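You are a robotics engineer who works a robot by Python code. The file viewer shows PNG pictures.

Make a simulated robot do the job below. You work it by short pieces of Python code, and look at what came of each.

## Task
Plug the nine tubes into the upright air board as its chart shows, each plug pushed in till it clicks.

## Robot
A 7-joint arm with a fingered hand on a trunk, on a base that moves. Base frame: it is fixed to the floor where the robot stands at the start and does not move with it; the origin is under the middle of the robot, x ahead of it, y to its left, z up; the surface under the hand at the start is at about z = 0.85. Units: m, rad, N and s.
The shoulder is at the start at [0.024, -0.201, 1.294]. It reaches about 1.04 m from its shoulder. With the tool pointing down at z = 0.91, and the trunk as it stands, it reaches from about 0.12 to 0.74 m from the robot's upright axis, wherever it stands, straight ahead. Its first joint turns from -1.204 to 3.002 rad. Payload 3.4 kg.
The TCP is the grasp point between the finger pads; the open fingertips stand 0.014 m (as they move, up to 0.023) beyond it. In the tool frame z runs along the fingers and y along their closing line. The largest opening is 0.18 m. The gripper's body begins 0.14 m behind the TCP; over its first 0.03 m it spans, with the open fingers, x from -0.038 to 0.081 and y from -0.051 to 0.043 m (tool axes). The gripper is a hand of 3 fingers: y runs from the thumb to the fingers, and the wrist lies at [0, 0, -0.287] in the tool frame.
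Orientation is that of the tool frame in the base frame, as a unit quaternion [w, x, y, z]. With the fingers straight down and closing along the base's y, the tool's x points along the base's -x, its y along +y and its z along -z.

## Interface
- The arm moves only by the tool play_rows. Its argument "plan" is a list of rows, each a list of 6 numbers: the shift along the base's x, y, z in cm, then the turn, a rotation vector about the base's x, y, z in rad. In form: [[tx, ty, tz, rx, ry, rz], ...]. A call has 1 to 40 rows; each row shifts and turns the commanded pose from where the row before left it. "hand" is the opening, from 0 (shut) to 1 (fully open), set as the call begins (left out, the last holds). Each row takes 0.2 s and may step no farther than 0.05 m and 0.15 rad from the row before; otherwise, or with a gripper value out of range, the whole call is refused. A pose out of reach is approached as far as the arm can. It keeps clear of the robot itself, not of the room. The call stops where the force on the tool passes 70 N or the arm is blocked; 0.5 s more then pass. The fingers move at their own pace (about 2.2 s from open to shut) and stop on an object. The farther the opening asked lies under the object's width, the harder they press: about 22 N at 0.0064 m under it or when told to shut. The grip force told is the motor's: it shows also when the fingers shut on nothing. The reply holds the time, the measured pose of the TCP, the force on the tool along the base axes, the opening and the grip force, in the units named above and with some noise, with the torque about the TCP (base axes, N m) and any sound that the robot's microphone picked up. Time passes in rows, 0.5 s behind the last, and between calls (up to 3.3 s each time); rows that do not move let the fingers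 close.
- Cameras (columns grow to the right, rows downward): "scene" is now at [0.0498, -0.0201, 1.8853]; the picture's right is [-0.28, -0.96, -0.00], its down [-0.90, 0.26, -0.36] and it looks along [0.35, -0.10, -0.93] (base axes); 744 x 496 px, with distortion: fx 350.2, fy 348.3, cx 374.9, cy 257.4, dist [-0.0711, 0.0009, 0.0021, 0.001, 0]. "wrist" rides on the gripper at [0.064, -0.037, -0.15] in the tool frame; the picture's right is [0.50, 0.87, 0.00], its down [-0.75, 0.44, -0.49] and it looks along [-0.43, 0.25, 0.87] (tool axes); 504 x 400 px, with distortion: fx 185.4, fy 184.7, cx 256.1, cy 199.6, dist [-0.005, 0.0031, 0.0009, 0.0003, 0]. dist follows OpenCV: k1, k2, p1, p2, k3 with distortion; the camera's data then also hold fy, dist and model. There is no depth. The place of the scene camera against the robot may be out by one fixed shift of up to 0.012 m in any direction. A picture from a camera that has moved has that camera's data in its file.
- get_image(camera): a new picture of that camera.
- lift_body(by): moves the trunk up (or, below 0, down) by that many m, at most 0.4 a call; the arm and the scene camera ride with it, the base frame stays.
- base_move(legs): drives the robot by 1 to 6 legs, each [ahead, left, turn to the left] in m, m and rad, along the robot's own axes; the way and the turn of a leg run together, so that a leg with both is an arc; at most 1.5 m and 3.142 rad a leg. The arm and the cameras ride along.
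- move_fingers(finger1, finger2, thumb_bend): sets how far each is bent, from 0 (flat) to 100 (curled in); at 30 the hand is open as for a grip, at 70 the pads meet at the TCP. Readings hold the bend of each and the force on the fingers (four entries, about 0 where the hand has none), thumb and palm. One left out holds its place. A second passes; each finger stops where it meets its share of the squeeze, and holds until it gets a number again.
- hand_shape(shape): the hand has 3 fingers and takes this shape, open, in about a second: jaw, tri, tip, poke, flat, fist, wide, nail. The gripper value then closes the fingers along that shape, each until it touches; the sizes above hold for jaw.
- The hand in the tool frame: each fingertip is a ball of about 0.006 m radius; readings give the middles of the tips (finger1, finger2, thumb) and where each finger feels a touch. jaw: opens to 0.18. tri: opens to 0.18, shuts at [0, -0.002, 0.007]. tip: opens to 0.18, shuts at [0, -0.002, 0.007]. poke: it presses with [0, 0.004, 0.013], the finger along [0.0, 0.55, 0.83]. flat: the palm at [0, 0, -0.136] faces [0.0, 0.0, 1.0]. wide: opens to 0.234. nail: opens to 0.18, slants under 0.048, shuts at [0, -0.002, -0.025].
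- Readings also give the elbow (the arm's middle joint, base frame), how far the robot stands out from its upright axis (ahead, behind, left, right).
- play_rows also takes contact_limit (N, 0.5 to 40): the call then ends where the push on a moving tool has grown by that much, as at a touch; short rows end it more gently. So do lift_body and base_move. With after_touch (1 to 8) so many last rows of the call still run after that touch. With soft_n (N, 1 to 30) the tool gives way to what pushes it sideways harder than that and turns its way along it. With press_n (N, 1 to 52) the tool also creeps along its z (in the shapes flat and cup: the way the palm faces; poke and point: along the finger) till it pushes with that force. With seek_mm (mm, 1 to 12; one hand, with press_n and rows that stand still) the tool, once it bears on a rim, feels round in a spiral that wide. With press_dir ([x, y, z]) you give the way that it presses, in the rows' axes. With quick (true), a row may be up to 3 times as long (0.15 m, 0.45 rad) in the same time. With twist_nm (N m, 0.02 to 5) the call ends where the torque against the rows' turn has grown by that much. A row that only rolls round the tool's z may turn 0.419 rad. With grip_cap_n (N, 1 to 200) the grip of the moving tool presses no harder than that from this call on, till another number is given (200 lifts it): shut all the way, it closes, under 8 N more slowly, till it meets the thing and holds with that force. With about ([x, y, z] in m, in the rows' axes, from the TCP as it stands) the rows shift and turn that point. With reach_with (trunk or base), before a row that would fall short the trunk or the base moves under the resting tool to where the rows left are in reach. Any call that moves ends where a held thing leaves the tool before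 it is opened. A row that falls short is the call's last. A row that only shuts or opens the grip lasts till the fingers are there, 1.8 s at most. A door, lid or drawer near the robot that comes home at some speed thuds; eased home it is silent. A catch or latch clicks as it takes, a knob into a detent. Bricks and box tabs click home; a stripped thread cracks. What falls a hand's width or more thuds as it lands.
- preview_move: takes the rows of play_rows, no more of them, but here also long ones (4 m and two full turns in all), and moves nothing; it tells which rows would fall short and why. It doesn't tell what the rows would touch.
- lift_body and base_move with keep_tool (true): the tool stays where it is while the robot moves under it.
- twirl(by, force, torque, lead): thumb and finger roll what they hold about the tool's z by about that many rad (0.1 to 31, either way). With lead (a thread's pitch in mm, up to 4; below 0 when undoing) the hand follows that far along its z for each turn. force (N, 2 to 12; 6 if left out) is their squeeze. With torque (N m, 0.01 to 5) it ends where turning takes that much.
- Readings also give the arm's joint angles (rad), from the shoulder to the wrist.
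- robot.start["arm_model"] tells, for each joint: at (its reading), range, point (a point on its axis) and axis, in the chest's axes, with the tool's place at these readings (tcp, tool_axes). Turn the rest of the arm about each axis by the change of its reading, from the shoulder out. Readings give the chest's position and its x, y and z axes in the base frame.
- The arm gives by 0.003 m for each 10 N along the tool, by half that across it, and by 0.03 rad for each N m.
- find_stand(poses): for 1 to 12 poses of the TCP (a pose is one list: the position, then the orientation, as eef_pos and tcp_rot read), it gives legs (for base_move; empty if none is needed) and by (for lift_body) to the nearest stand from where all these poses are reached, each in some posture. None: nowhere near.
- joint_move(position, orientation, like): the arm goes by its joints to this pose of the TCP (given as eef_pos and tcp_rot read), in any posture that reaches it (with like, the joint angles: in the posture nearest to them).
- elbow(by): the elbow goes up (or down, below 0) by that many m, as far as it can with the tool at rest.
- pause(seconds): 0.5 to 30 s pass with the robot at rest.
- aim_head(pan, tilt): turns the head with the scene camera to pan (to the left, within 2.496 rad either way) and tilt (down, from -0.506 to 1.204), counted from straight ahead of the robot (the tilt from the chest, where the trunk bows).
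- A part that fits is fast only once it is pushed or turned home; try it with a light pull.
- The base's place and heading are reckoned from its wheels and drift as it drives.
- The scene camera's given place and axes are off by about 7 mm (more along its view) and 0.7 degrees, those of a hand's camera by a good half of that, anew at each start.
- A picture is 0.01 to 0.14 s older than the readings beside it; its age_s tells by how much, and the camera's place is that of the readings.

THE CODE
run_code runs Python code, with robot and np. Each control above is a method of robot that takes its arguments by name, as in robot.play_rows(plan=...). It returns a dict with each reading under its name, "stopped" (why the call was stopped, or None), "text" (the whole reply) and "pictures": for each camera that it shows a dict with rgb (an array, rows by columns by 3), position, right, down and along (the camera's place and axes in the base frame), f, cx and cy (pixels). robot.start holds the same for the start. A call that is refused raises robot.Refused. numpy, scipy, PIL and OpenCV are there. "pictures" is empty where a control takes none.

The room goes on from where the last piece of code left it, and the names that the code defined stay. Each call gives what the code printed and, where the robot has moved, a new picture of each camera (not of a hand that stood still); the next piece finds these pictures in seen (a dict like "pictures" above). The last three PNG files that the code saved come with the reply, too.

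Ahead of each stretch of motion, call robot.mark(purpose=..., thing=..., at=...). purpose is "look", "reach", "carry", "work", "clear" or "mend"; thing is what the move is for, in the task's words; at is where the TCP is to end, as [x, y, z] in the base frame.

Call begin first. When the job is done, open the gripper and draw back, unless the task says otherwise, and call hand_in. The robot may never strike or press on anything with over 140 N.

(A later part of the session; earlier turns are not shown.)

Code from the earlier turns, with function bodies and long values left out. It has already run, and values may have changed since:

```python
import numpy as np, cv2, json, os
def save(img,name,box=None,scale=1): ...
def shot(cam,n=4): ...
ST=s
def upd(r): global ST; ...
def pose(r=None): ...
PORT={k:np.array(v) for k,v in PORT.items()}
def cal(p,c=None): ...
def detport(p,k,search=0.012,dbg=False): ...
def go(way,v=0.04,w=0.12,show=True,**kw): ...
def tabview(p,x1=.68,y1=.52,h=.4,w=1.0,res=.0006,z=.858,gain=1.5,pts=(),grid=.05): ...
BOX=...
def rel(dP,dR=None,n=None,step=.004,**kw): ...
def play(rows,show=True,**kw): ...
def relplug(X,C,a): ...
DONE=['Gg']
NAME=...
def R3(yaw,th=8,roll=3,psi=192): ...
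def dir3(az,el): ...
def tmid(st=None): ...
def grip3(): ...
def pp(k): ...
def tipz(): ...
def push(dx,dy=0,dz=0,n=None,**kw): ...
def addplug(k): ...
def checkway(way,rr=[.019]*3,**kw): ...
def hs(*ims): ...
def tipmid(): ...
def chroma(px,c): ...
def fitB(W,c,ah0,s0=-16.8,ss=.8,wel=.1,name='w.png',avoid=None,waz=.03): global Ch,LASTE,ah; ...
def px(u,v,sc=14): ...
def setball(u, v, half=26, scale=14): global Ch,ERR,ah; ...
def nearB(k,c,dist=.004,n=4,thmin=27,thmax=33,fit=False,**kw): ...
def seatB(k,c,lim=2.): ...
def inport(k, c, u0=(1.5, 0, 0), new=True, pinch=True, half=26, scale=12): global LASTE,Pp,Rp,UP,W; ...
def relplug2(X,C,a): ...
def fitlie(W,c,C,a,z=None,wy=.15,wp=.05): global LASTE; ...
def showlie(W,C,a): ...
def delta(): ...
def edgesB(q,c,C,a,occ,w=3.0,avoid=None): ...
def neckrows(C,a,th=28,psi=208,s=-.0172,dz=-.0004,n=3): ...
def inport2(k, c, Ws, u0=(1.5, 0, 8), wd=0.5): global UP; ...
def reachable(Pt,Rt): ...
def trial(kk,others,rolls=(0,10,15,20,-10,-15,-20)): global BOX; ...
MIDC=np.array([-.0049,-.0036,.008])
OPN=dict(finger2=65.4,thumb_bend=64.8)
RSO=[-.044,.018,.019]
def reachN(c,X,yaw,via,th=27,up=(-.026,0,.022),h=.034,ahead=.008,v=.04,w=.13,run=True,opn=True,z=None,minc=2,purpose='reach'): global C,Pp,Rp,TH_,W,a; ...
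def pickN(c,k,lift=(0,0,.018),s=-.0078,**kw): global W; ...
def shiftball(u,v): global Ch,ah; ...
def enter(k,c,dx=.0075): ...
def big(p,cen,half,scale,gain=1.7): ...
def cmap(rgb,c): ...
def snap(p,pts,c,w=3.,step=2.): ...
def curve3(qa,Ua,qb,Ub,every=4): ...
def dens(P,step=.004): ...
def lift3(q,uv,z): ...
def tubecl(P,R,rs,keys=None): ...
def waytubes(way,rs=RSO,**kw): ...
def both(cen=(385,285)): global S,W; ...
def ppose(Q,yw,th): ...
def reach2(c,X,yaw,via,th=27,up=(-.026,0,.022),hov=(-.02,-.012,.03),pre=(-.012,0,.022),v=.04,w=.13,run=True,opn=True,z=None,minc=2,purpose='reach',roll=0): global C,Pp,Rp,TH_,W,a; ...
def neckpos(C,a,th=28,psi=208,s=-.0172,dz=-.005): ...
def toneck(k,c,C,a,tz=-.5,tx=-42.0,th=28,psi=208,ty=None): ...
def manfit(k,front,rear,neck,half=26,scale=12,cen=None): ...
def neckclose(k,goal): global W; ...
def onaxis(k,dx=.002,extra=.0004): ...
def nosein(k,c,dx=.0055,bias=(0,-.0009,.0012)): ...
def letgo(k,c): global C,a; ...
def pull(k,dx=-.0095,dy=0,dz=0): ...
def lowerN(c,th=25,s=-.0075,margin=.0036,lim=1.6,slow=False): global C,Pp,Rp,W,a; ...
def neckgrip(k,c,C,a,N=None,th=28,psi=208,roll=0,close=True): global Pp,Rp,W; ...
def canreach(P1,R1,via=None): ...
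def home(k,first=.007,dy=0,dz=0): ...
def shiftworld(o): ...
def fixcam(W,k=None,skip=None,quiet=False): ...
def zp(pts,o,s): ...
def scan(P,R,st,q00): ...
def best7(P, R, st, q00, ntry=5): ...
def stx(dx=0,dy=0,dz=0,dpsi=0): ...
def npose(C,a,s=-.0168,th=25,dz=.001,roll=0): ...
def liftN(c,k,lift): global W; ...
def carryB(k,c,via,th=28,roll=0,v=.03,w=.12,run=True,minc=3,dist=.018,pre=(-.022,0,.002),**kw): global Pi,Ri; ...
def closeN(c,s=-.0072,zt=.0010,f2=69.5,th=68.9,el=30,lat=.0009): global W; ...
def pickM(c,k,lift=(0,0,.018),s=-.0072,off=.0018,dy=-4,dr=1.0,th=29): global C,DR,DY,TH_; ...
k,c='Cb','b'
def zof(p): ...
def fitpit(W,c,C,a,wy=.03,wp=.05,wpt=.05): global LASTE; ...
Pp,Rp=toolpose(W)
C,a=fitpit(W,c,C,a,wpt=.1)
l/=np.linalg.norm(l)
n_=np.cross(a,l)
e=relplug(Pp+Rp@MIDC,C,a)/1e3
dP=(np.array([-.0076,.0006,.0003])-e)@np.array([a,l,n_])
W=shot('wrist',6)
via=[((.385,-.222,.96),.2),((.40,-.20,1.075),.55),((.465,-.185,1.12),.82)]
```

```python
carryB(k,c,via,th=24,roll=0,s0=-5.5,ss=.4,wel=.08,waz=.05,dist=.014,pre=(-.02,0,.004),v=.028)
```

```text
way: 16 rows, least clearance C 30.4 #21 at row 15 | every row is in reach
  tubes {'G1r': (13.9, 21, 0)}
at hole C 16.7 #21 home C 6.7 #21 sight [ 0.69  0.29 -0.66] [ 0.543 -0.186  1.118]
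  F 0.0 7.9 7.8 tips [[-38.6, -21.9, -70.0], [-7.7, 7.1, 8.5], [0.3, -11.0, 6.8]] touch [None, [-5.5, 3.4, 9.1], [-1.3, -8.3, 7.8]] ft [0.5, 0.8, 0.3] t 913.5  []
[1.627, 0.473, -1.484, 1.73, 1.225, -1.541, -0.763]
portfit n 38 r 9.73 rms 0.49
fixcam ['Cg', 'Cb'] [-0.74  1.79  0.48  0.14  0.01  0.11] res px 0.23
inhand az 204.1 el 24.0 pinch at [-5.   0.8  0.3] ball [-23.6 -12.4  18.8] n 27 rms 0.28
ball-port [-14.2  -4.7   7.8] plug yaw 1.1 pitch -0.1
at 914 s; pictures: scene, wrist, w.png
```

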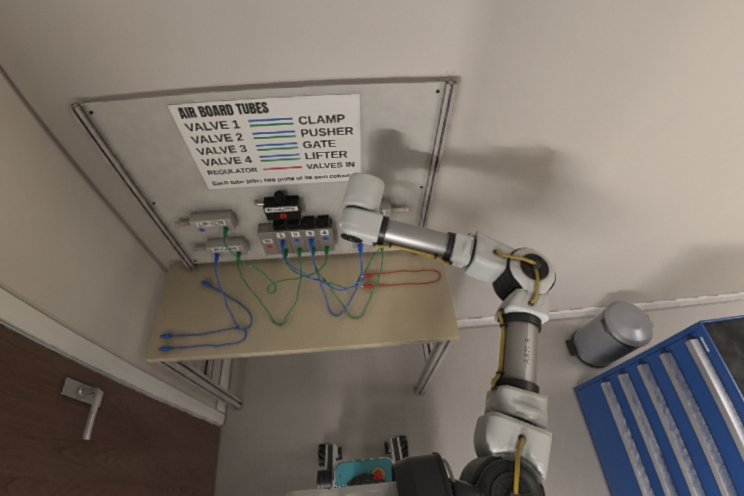

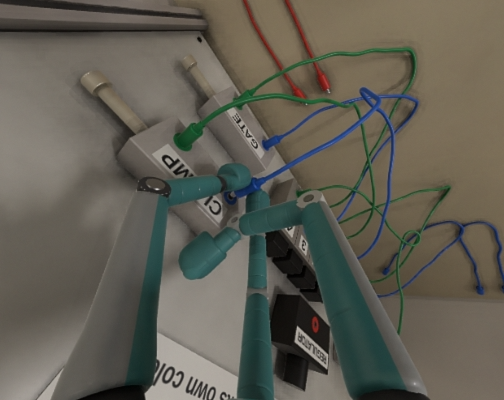

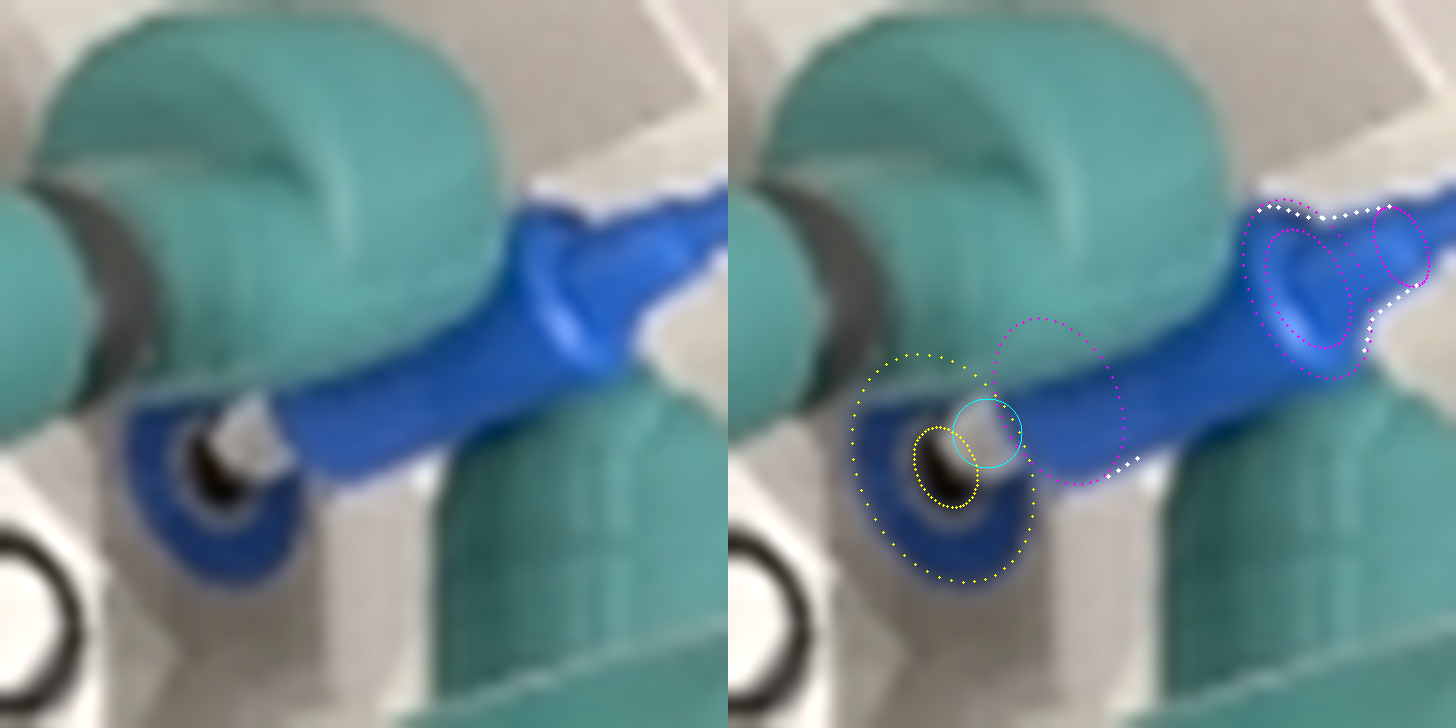

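```python
setball(250,438);nearB(k,c,thmin=23,thmax=30,n=3);pp(k)
```

```text
setball: shift [-0.6 -0.5 -0.2] ball-port [-13.6  -4.9   8.3] yaw 0.7 pitch 1.0
move [ 9.4  4.2 -5.1] tilt 23.0 clear 5 mm in C 13.3 #27
  F 0.1 8.0 8.0 tips [[-38.6, -21.9, -70.0], [-7.7, 7.1, 8.5], [0.3, -11.0, 6.8]] touch [None, [-5.8, 2.3, 9.5], [-1.0, -7.9, 8.2]] ft [-0.4, -0.2, 0.3] t 914.8  []
portfit n 34 r 9.30 rms 0.15
fixcam ['Cg', 'Gb', 'Cb'] [-0.22  1.9   0.33  0.09 -0.01  0.11] res px 0.08
ball-port [-4.4 -0.6  2.1] plug yaw -0.3 pitch 0.1
  port - pinch [29.4 -0.  -2.1] tilt 23.0
at 915 s; pictures: scene, wrist, w.png
```

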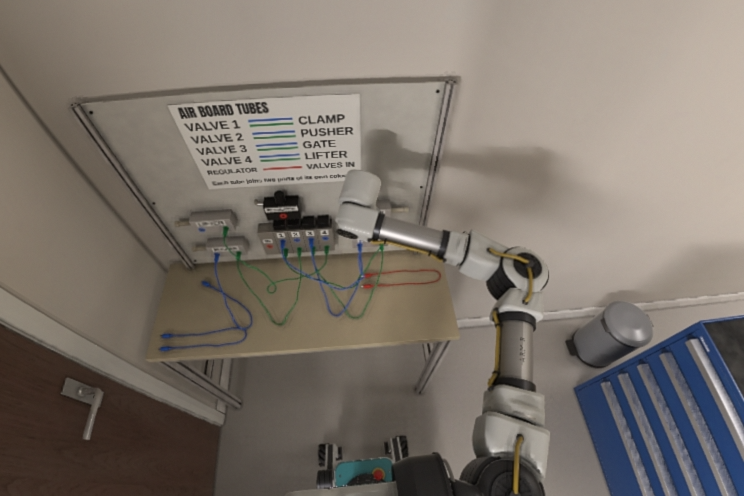

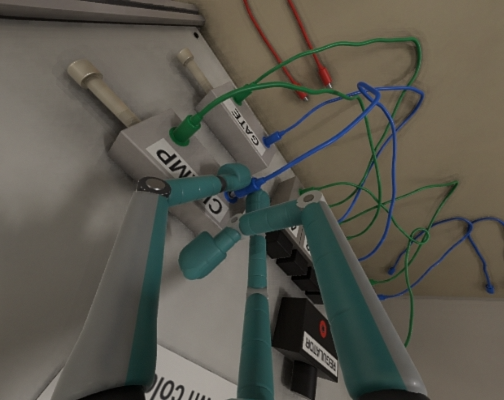

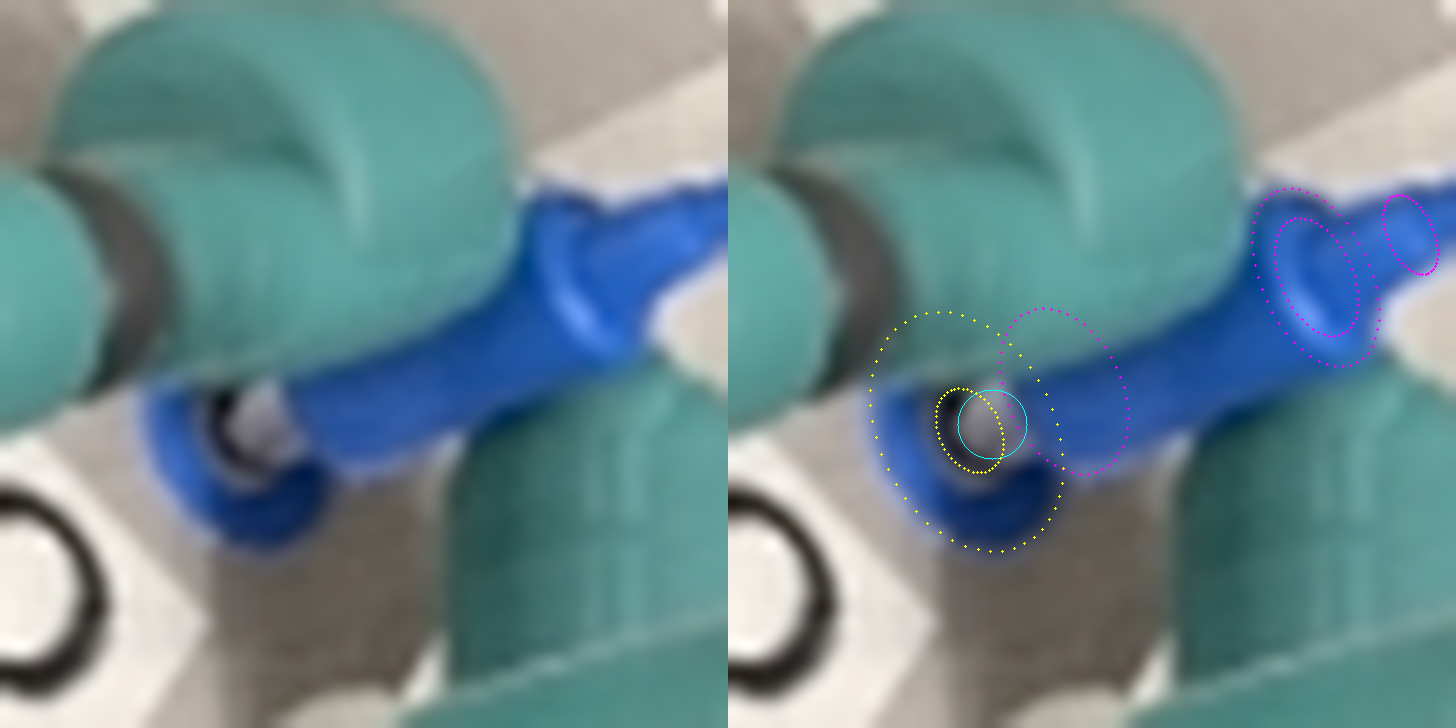

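```python
setball(262,425);nosein(k,c,dx=.0047,bias=(0,-.0009,.0009))
```

```text
setball: shift [-0.1 -0.1 -0. ] ball-port [-4.3 -0.7  2.2] yaw -0.4 pitch 0.3
  nose in [ 2.7  0.7 -2.2]
  F 0.0 8.6 8.6 tips [[-38.6, -21.9, -70.0], [-7.3, 6.6, 7.5], [0.3, -11.0, 6.8]] touch [None, [-4.5, 4.1, 8.6], [-1.1, -8.9, 7.5]] ft [-3.12, -0.09, -0.4] t 916.5  []
  contact offset: forward -0.2 down 1.0 | tips apart 19.2 touches apart 13.5
in port: dep -0.3 yaw 1.5 pitch -0.8 n 27 tips rel [[-3.7, 10.6, 0.9], [-4.2, -8.6, 1.7]] pinch [-4.2, 0.5, 0.3]
  port - pinch [24.   0.1 -0.6] tilt 22.9
at 917 s; pictures: scene, wrist, w.png
```

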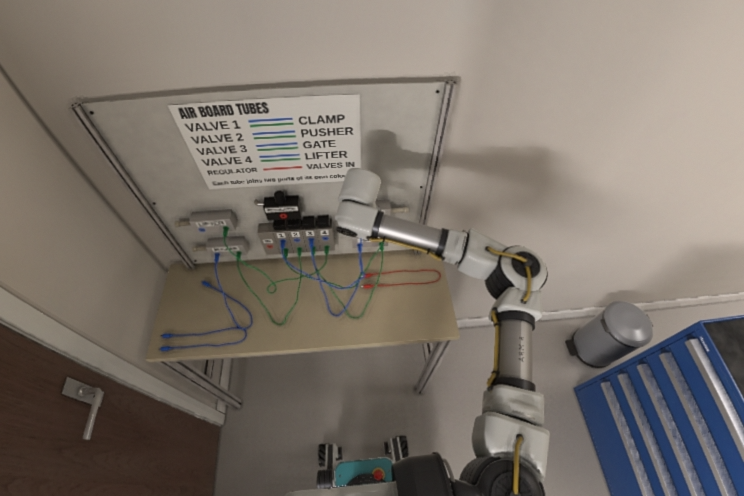

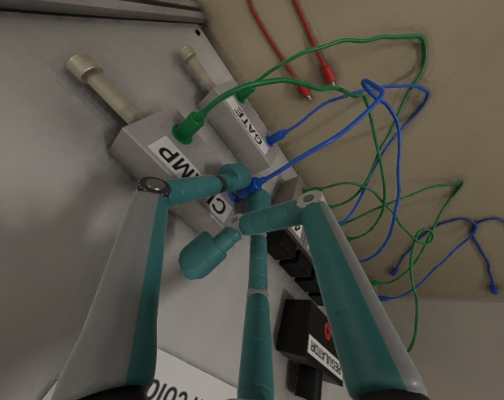

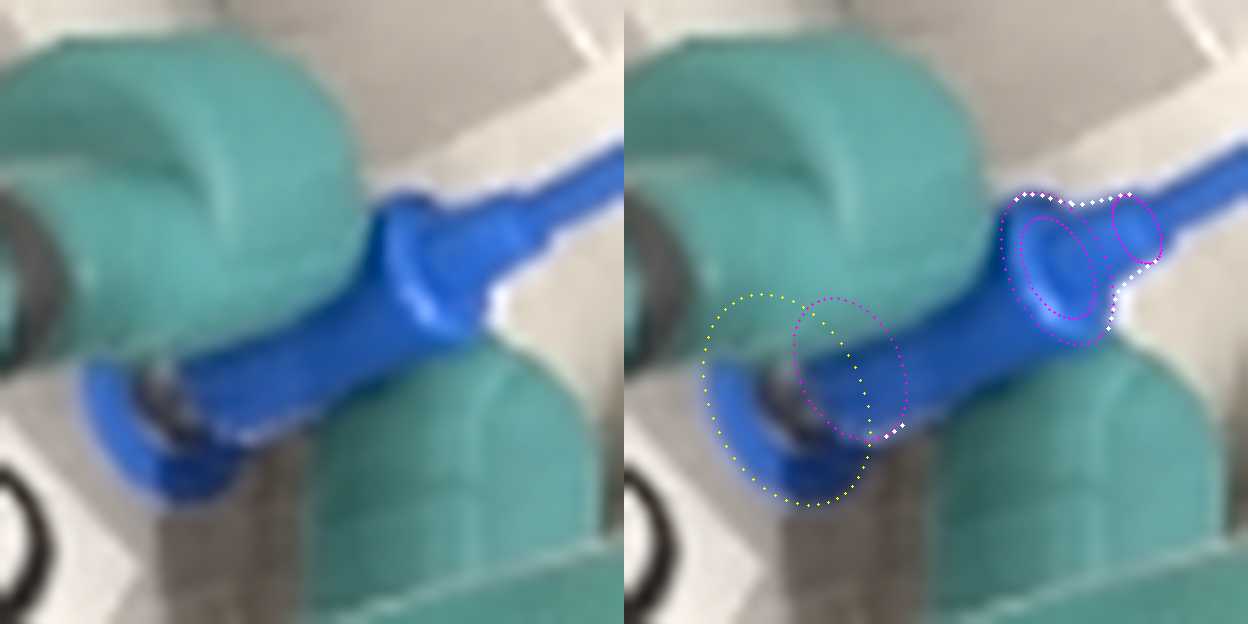

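```python
push(.0035,0,0);r=inport(k,c,(1.4,0,0),wd=.3);pp(k)
```

```text
F 0.1 8.8 9.6 tips [[-38.6, -21.9, -70.0], [-6.3, 8.1, 8.0], [0.3, -11.0, 6.8]] touch [None, [-5.0, 3.9, 8.7], [-1.3, -6.9, 8.7]] ft [-5.76, -0.42, -0.34] t 917.6  []
in port: dep 1.4 yaw 0.7 pitch -0.9 n 27 tips rel [[-4.6, 11.1, 0.4], [-3.6, -9.0, 2.3]] pinch [-3.4, 1.1, 0.2]
  port - pinch [21.5 -0.8 -0.6] tilt 22.9
at 918 s; pictures: scene, wrist, w.png
```

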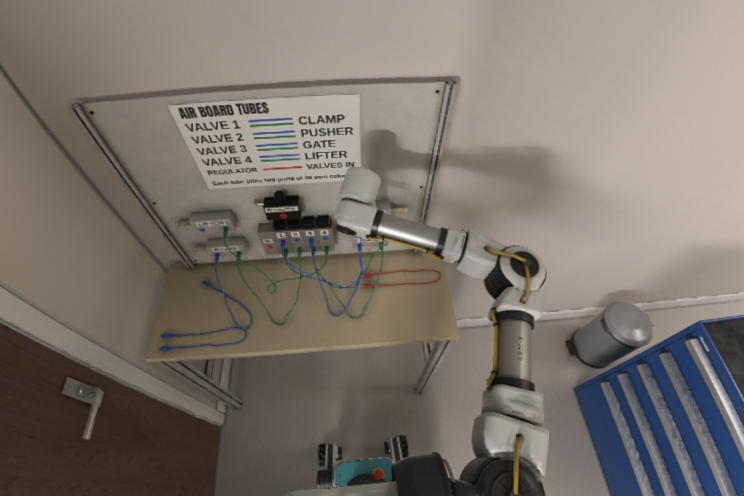

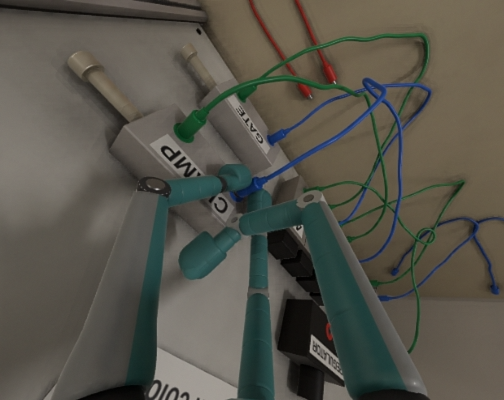

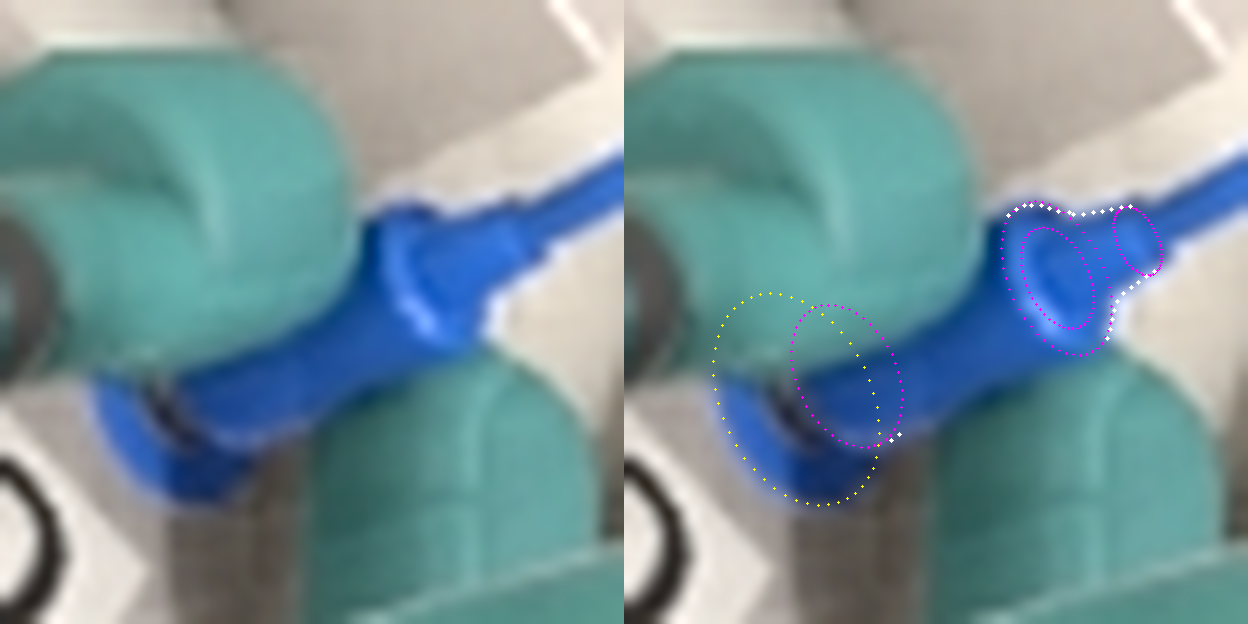

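```python
push(.0005,0,-.0045,n=3);r=inport(k,c,(2.0,0,4),wd=.3);pp(k)
```

```text
F 0.0 5.8 4.5 tips [[-38.6, -21.9, -70.0], [-10.9, 3.0, 6.3], [0.3, -13.7, 8.4]] touch [None, [-9.3, 1.1, 8.9], [-1.8, -9.8, 8.5]] ft [-5.14, 0.14, 1.39] t 919.2  []
in port: dep 1.7 yaw 2.9 pitch 4.3 n 33 tips rel [[1.4, 10.0, 3.4], [-2.0, -9.7, 0.4]] pinch [0.0, 1.1, 0.6]
  port - pinch [17.8 -0.1  0.9] tilt 23.0
at 919 s; pictures: scene, wrist, w.png
```

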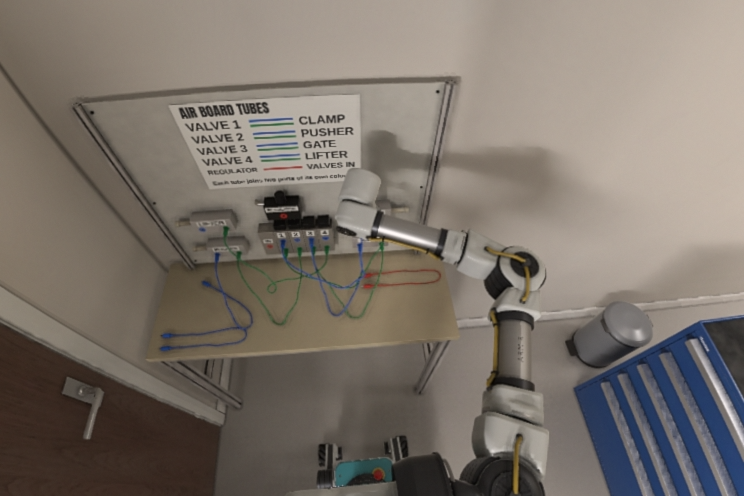

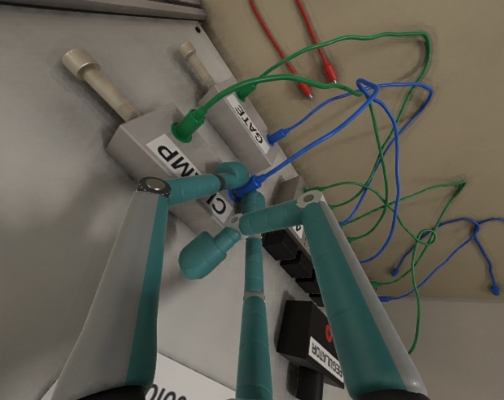

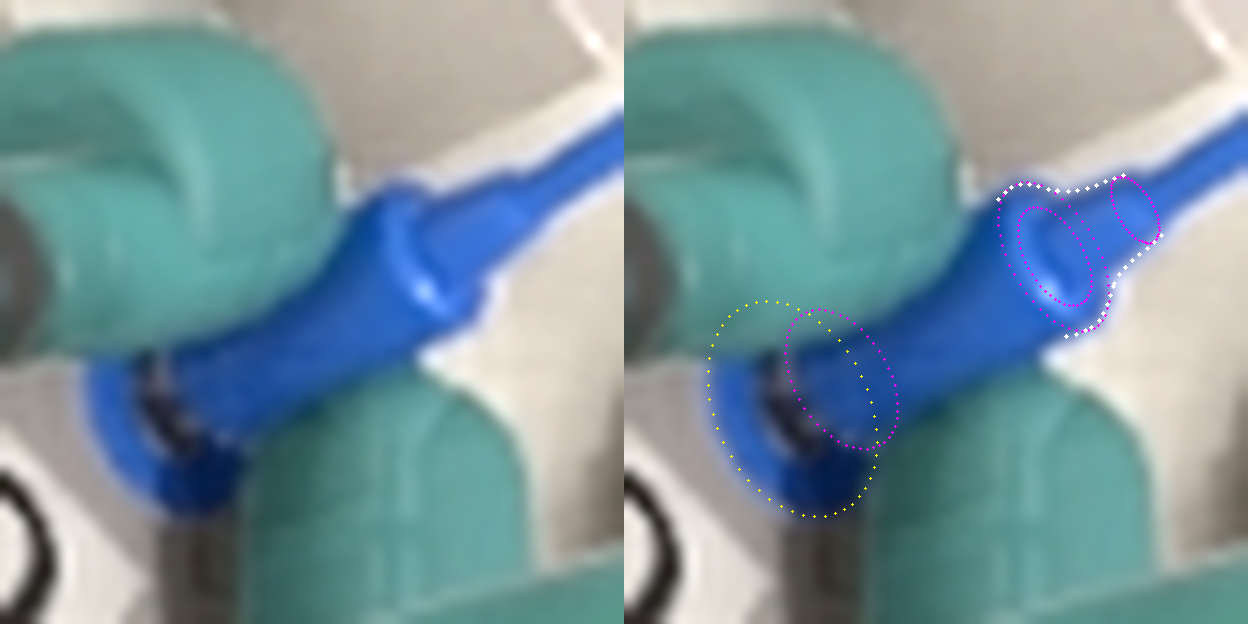

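```python
letgo(k,c);neckgrip(k,c,C,a,close=None)
```

```text
F 0.0 0.1 0.1 tips [[-38.6, -21.9, -70.0], [-13.2, 7.8, 7.2], [0.2, -15.5, 8.7]] touch [None, None, None] ft [-0.95, 0.51, 0.59] t 920.6  []
in port: dep 2.5 yaw 1.3 pitch 7.0 n 42 tips rel [[2.9, 13.2, 1.5], [0.2, -13.6, -0.5]] 
tool-port [-25.4   0.3   2.7] neck [-41.6  -0.7   0.5]
  neck [-33.9  -0.8  -4.5] goal [-34.1  -0.5  -6.1] move [-16.2  -0.3  -2.9] [-1.4 -5.   3.4] C 24.0 #21
    tips [[-4.7, 13.3, 2.0], [-6.8, -13.5, 0.1]]
    tips [[-11.7, 13.4, 1.6], [-13.1, -13.4, -0.2]]
    tips [[-14.5, 13.4, 0.7], [-15.4, -13.4, -0.9]]
at 921 s; pictures: scene, wrist, w.png
```

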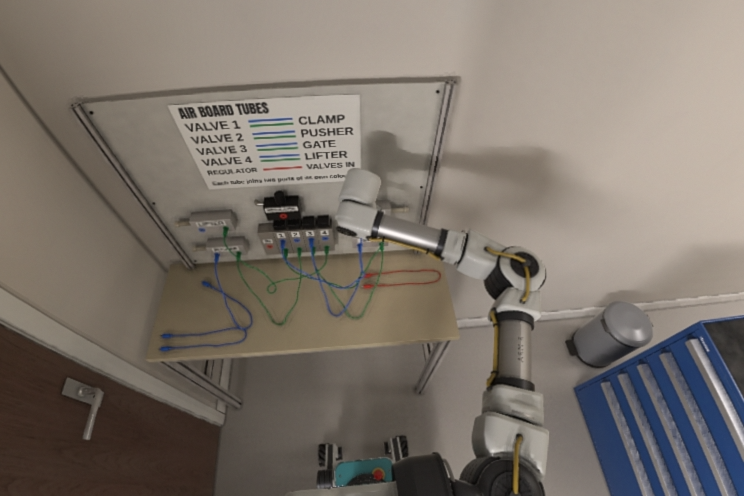

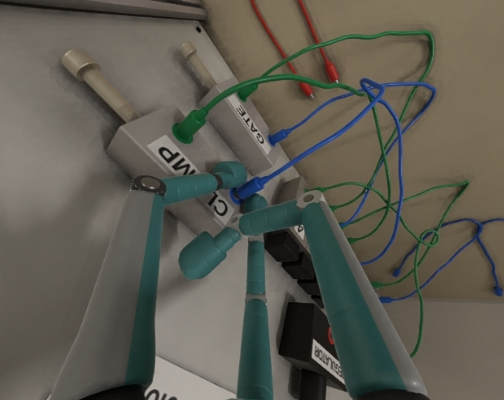

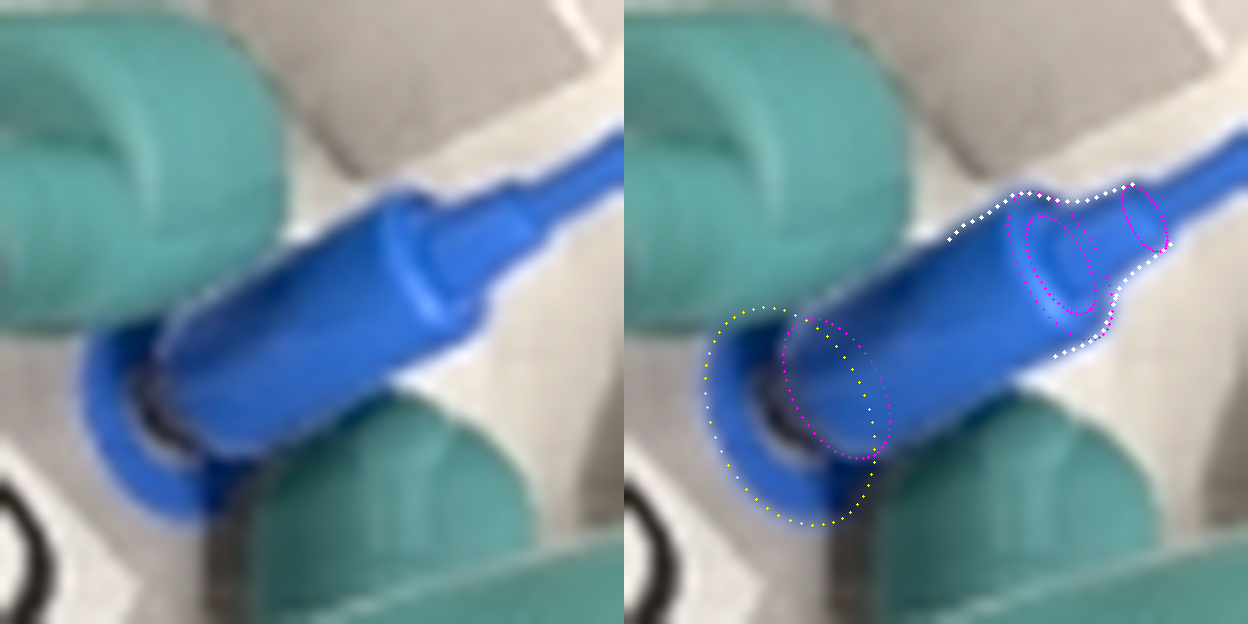

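```python
ok=neckgrip(k,c,C,a,N=(-34.1,-.5,-5.0));print(ok)
if ok: v=onaxis(k)
```

```text
neck [-33.9  -0.8  -4.5] goal [-34.1  -0.5  -5. ] move [-16.2  -0.3  -1.8] [-1.4 -5.   3.4] C 24.0 #21
    tips [[-4.7, 13.3, 2.2], [-6.8, -13.5, 0.3]]
    tips [[-11.6, 13.4, 2.2], [-13.0, -13.4, 0.4]]
    tips [[-14.4, 13.4, 1.8], [-15.3, -13.4, 0.2]]
  F 0.0 0.0 0.0 tips [[-38.6, -21.9, -70.0], [-13.2, 7.8, 7.2], [0.2, -15.5, 8.7]] touch [None, None, None] ft [0.3, -0.3, 0.1] t 921.7  []
  off [-0.4 -0.8  0.6]
  F 0.0 6.4 7.3 tips [[-38.6, -21.9, -70.0], [-5.7, 5.7, 8.3], [0.3, -6.8, 7.1]] touch [None, [-5.1, 2.2, 6.8], [-3.5, -3.4, 6.8]] ft [0.72, -0.15, 0.35] t 922.7  []
  port - pinch [33.7 -1.8  4.8] tilt 28.2
tool-port [-40.5   0.3  -0.7]
True
  F 0.0 7.8 7.9 tips [[-38.6, -21.9, -70.0], [-5.9, 6.6, 8.5], [-0.3, -5.7, 7.5]] touch [None, [-5.5, 2.5, 7.1], [-3.6, -3.1, 6.2]] ft [-1.84, -0.3, -0.77] t 923.8  []
  port - pinch [32.9 -0.3 -0.2] tilt 28.1
tool-port [-39.7  -1.6   4.1]
at 924 s; pictures: scene, wrist, w.png
```

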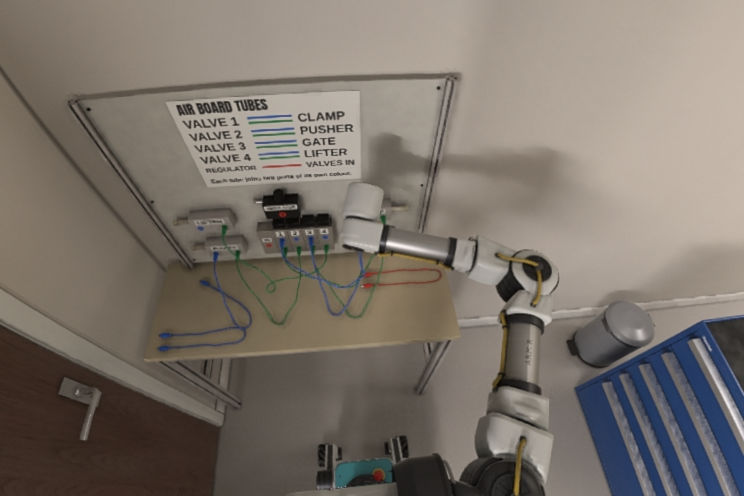

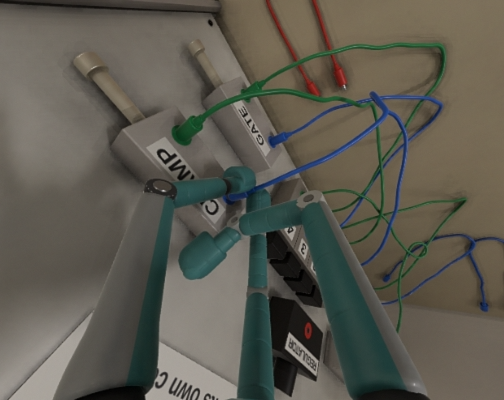

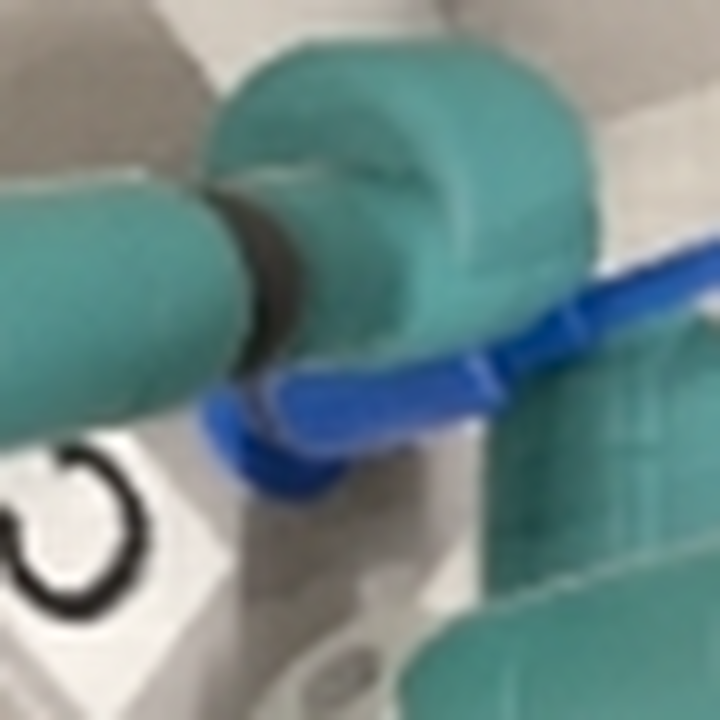

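```python
robot.mark(purpose='work',thing='press the plug home in '+NAME[k],at=(pose()[0]+[.01,0,0]).round(3).tolist())
h=home(k,.0078,.0005,.0002)
if h:
    pull(k,-.0092,-.0008,0)
    S=shot('scene',8);save(tabview(cal(S),x1=.64,y1=.54,h=.38,w=.50,res=.00045),'t.png')
```

```text
['heard: snap']
  F 0.0 7.9 8.4 tips [[-38.6, -21.9, -70.0], [-3.7, 2.9, 6.8], [-0.2, -9.8, 7.8]] touch [None, [-7.3, 1.9, 10.9], [-3.3, -7.6, 8.5]] ft [-11.8, 0.05, -1.28] t 925.4  ['heard: snap']
  port - pinch [25.4  1.1  1. ] tilt 27.9
tool-port [-35.3  -1.1   4.8] True
  F 0.0 0.8 0.0 tips [[-38.6, -21.9, -70.0], [-6.6, 0.5, 8.3], [0.4, -14.8, 9.3]] touch [None, [-5.5, -1.6, 8.3], None] ft [1.39, 0.27, -0.34] t 927.2  []
[2.4, 1.8, -0.7]
[-39.5  -2.5   3.9]
at 928 s; pictures: scene, wrist, w.png, t.png
```

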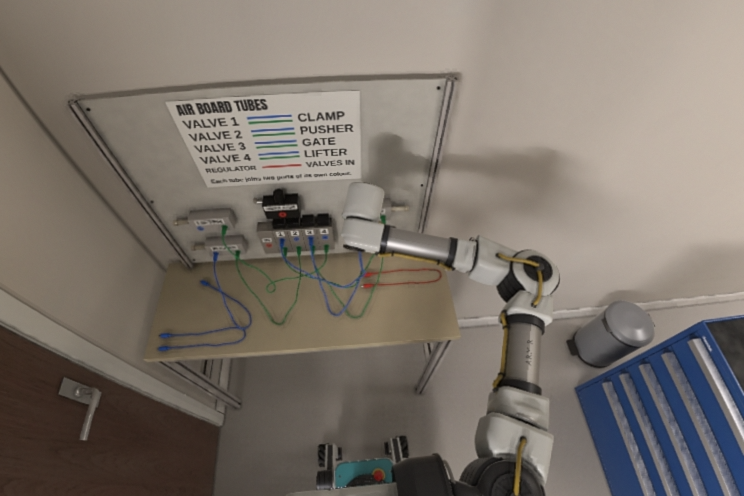

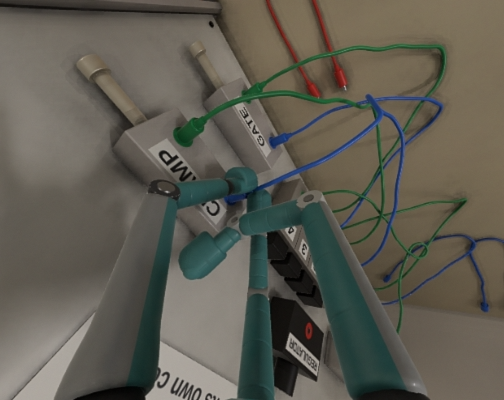

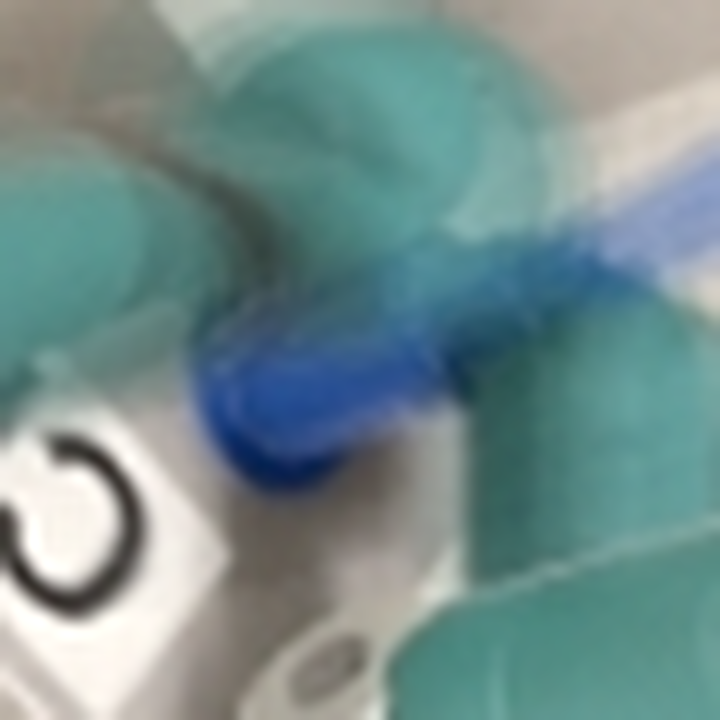

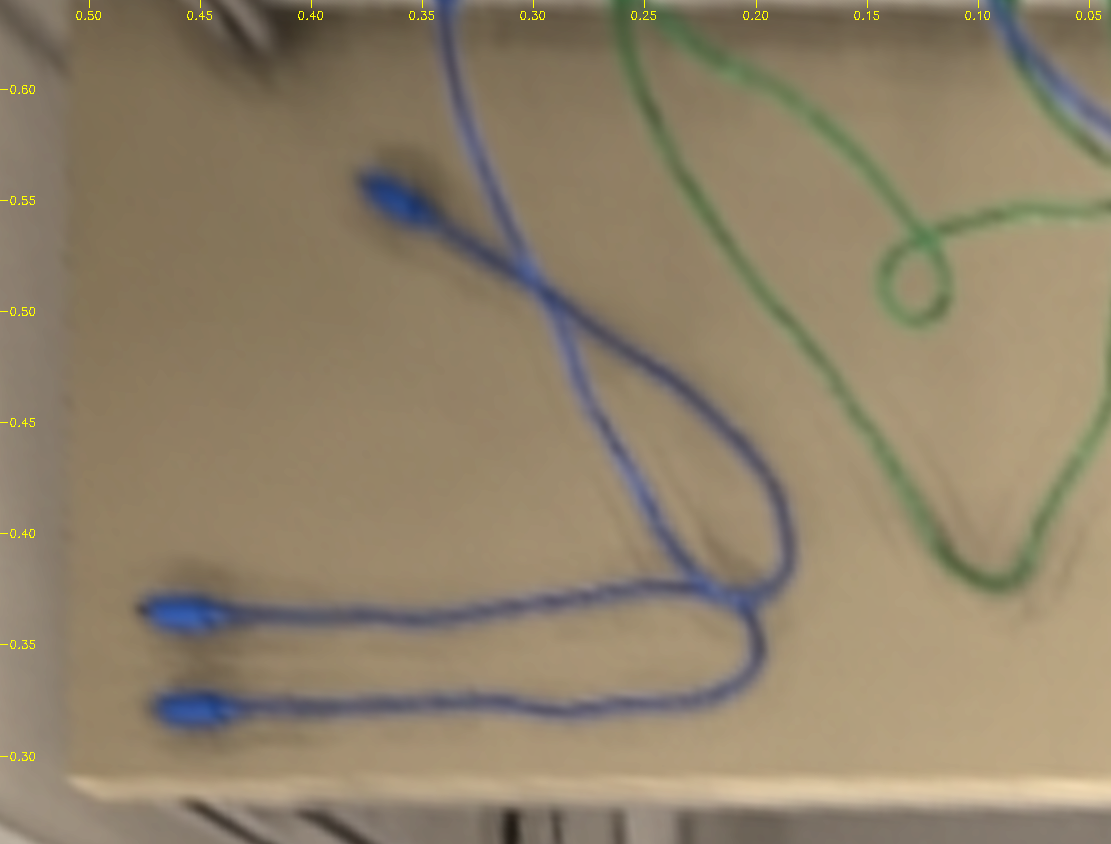

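```python
DONE.append(k);addplug(k)
P,R=pose()
way=[(P+[-.022,0,.022],R),(np.array([.47,-.16,1.145]),R),(np.array([.42,-.12,1.12]),R3(20,26,0,207))]
B0=dict(BOX);BOX.pop('tCb');BOX.pop('pCb');ok=checkway(way,RSO,v=.045,w=.13);BOX.update(B0)
if ok>2:
    robot.mark(purpose='clear',thing='plug in port '+NAME[k],at=way[0][0].round(3).tolist())
    upd(robot.move_fingers(**OPN))
    go(way,v=.045,w=.13,show=False);grip3()
    Wr=shot('wrist',6);Sr=shot('scene',8)
    robot.mark(purpose='reach',thing='blue tube that hangs from PUSHER',at=[.45,.22,.865])
    upd(robot.base_move(legs=[[0,.26,0]]));print(ST['robot x, y, heading'],ST['stopped'],pose()[0])
    S=shot('scene',8);W=shot('wrist',6)
    for nm,p in (('scene before',Sr),('wrist before',Wr),('scene',S),('wrist',W)):
        print(nm,{j:((r[1]-PORT[j])*1e3).round(1)[1:].tolist() for j in PORT if j not in DONE and (r:=detport(cal(p),j,.014)) is not None})
    save(hs(big(Wr,(190,170),(110,90),4),big(S,(330,270),(120,90),4)),'w.png')
```

```text
way: 7 rows, least clearance C 29.6 #21 at row 0 | every row is in reach
  F 0.0 0.1 0.0 tips [[-38.6, -21.9, -70.0], [-16.3, 8.3, 7.0], [0.1, -20.1, 6.7]] touch [None, None, None] ft [-0.1, -0.3, -0.8] t 931.4  []
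[-0.1541, 0.1209, 0.001] None [0.4193 0.1426 1.1208]
scene before {'Lb': [-0.4, -0.4], 'Rr': [-0.0, -0.9], 'Ir': [0.4, -0.2], '2b': [0.3, -0.8], '4b': [0.7, 1.2]}
wrist before {'Lb': [-5.8, 0.0], '2b': [-3.9, 0.5]}
scene {'Lb': [1.3, 1.4], 'Rr': [2.9, 1.2], '2b': [3.0, 2.4], '4b': [3.4, 1.2]}
wrist {'Rr': [-0.3, -0.7], 'Ir': [-1.4, 0.3], '2b': [-0.8, 0.1]}
origin 80 80 scale 4
origin 210 180 scale 4
at 934 s; pictures: scene, wrist, w.png
```

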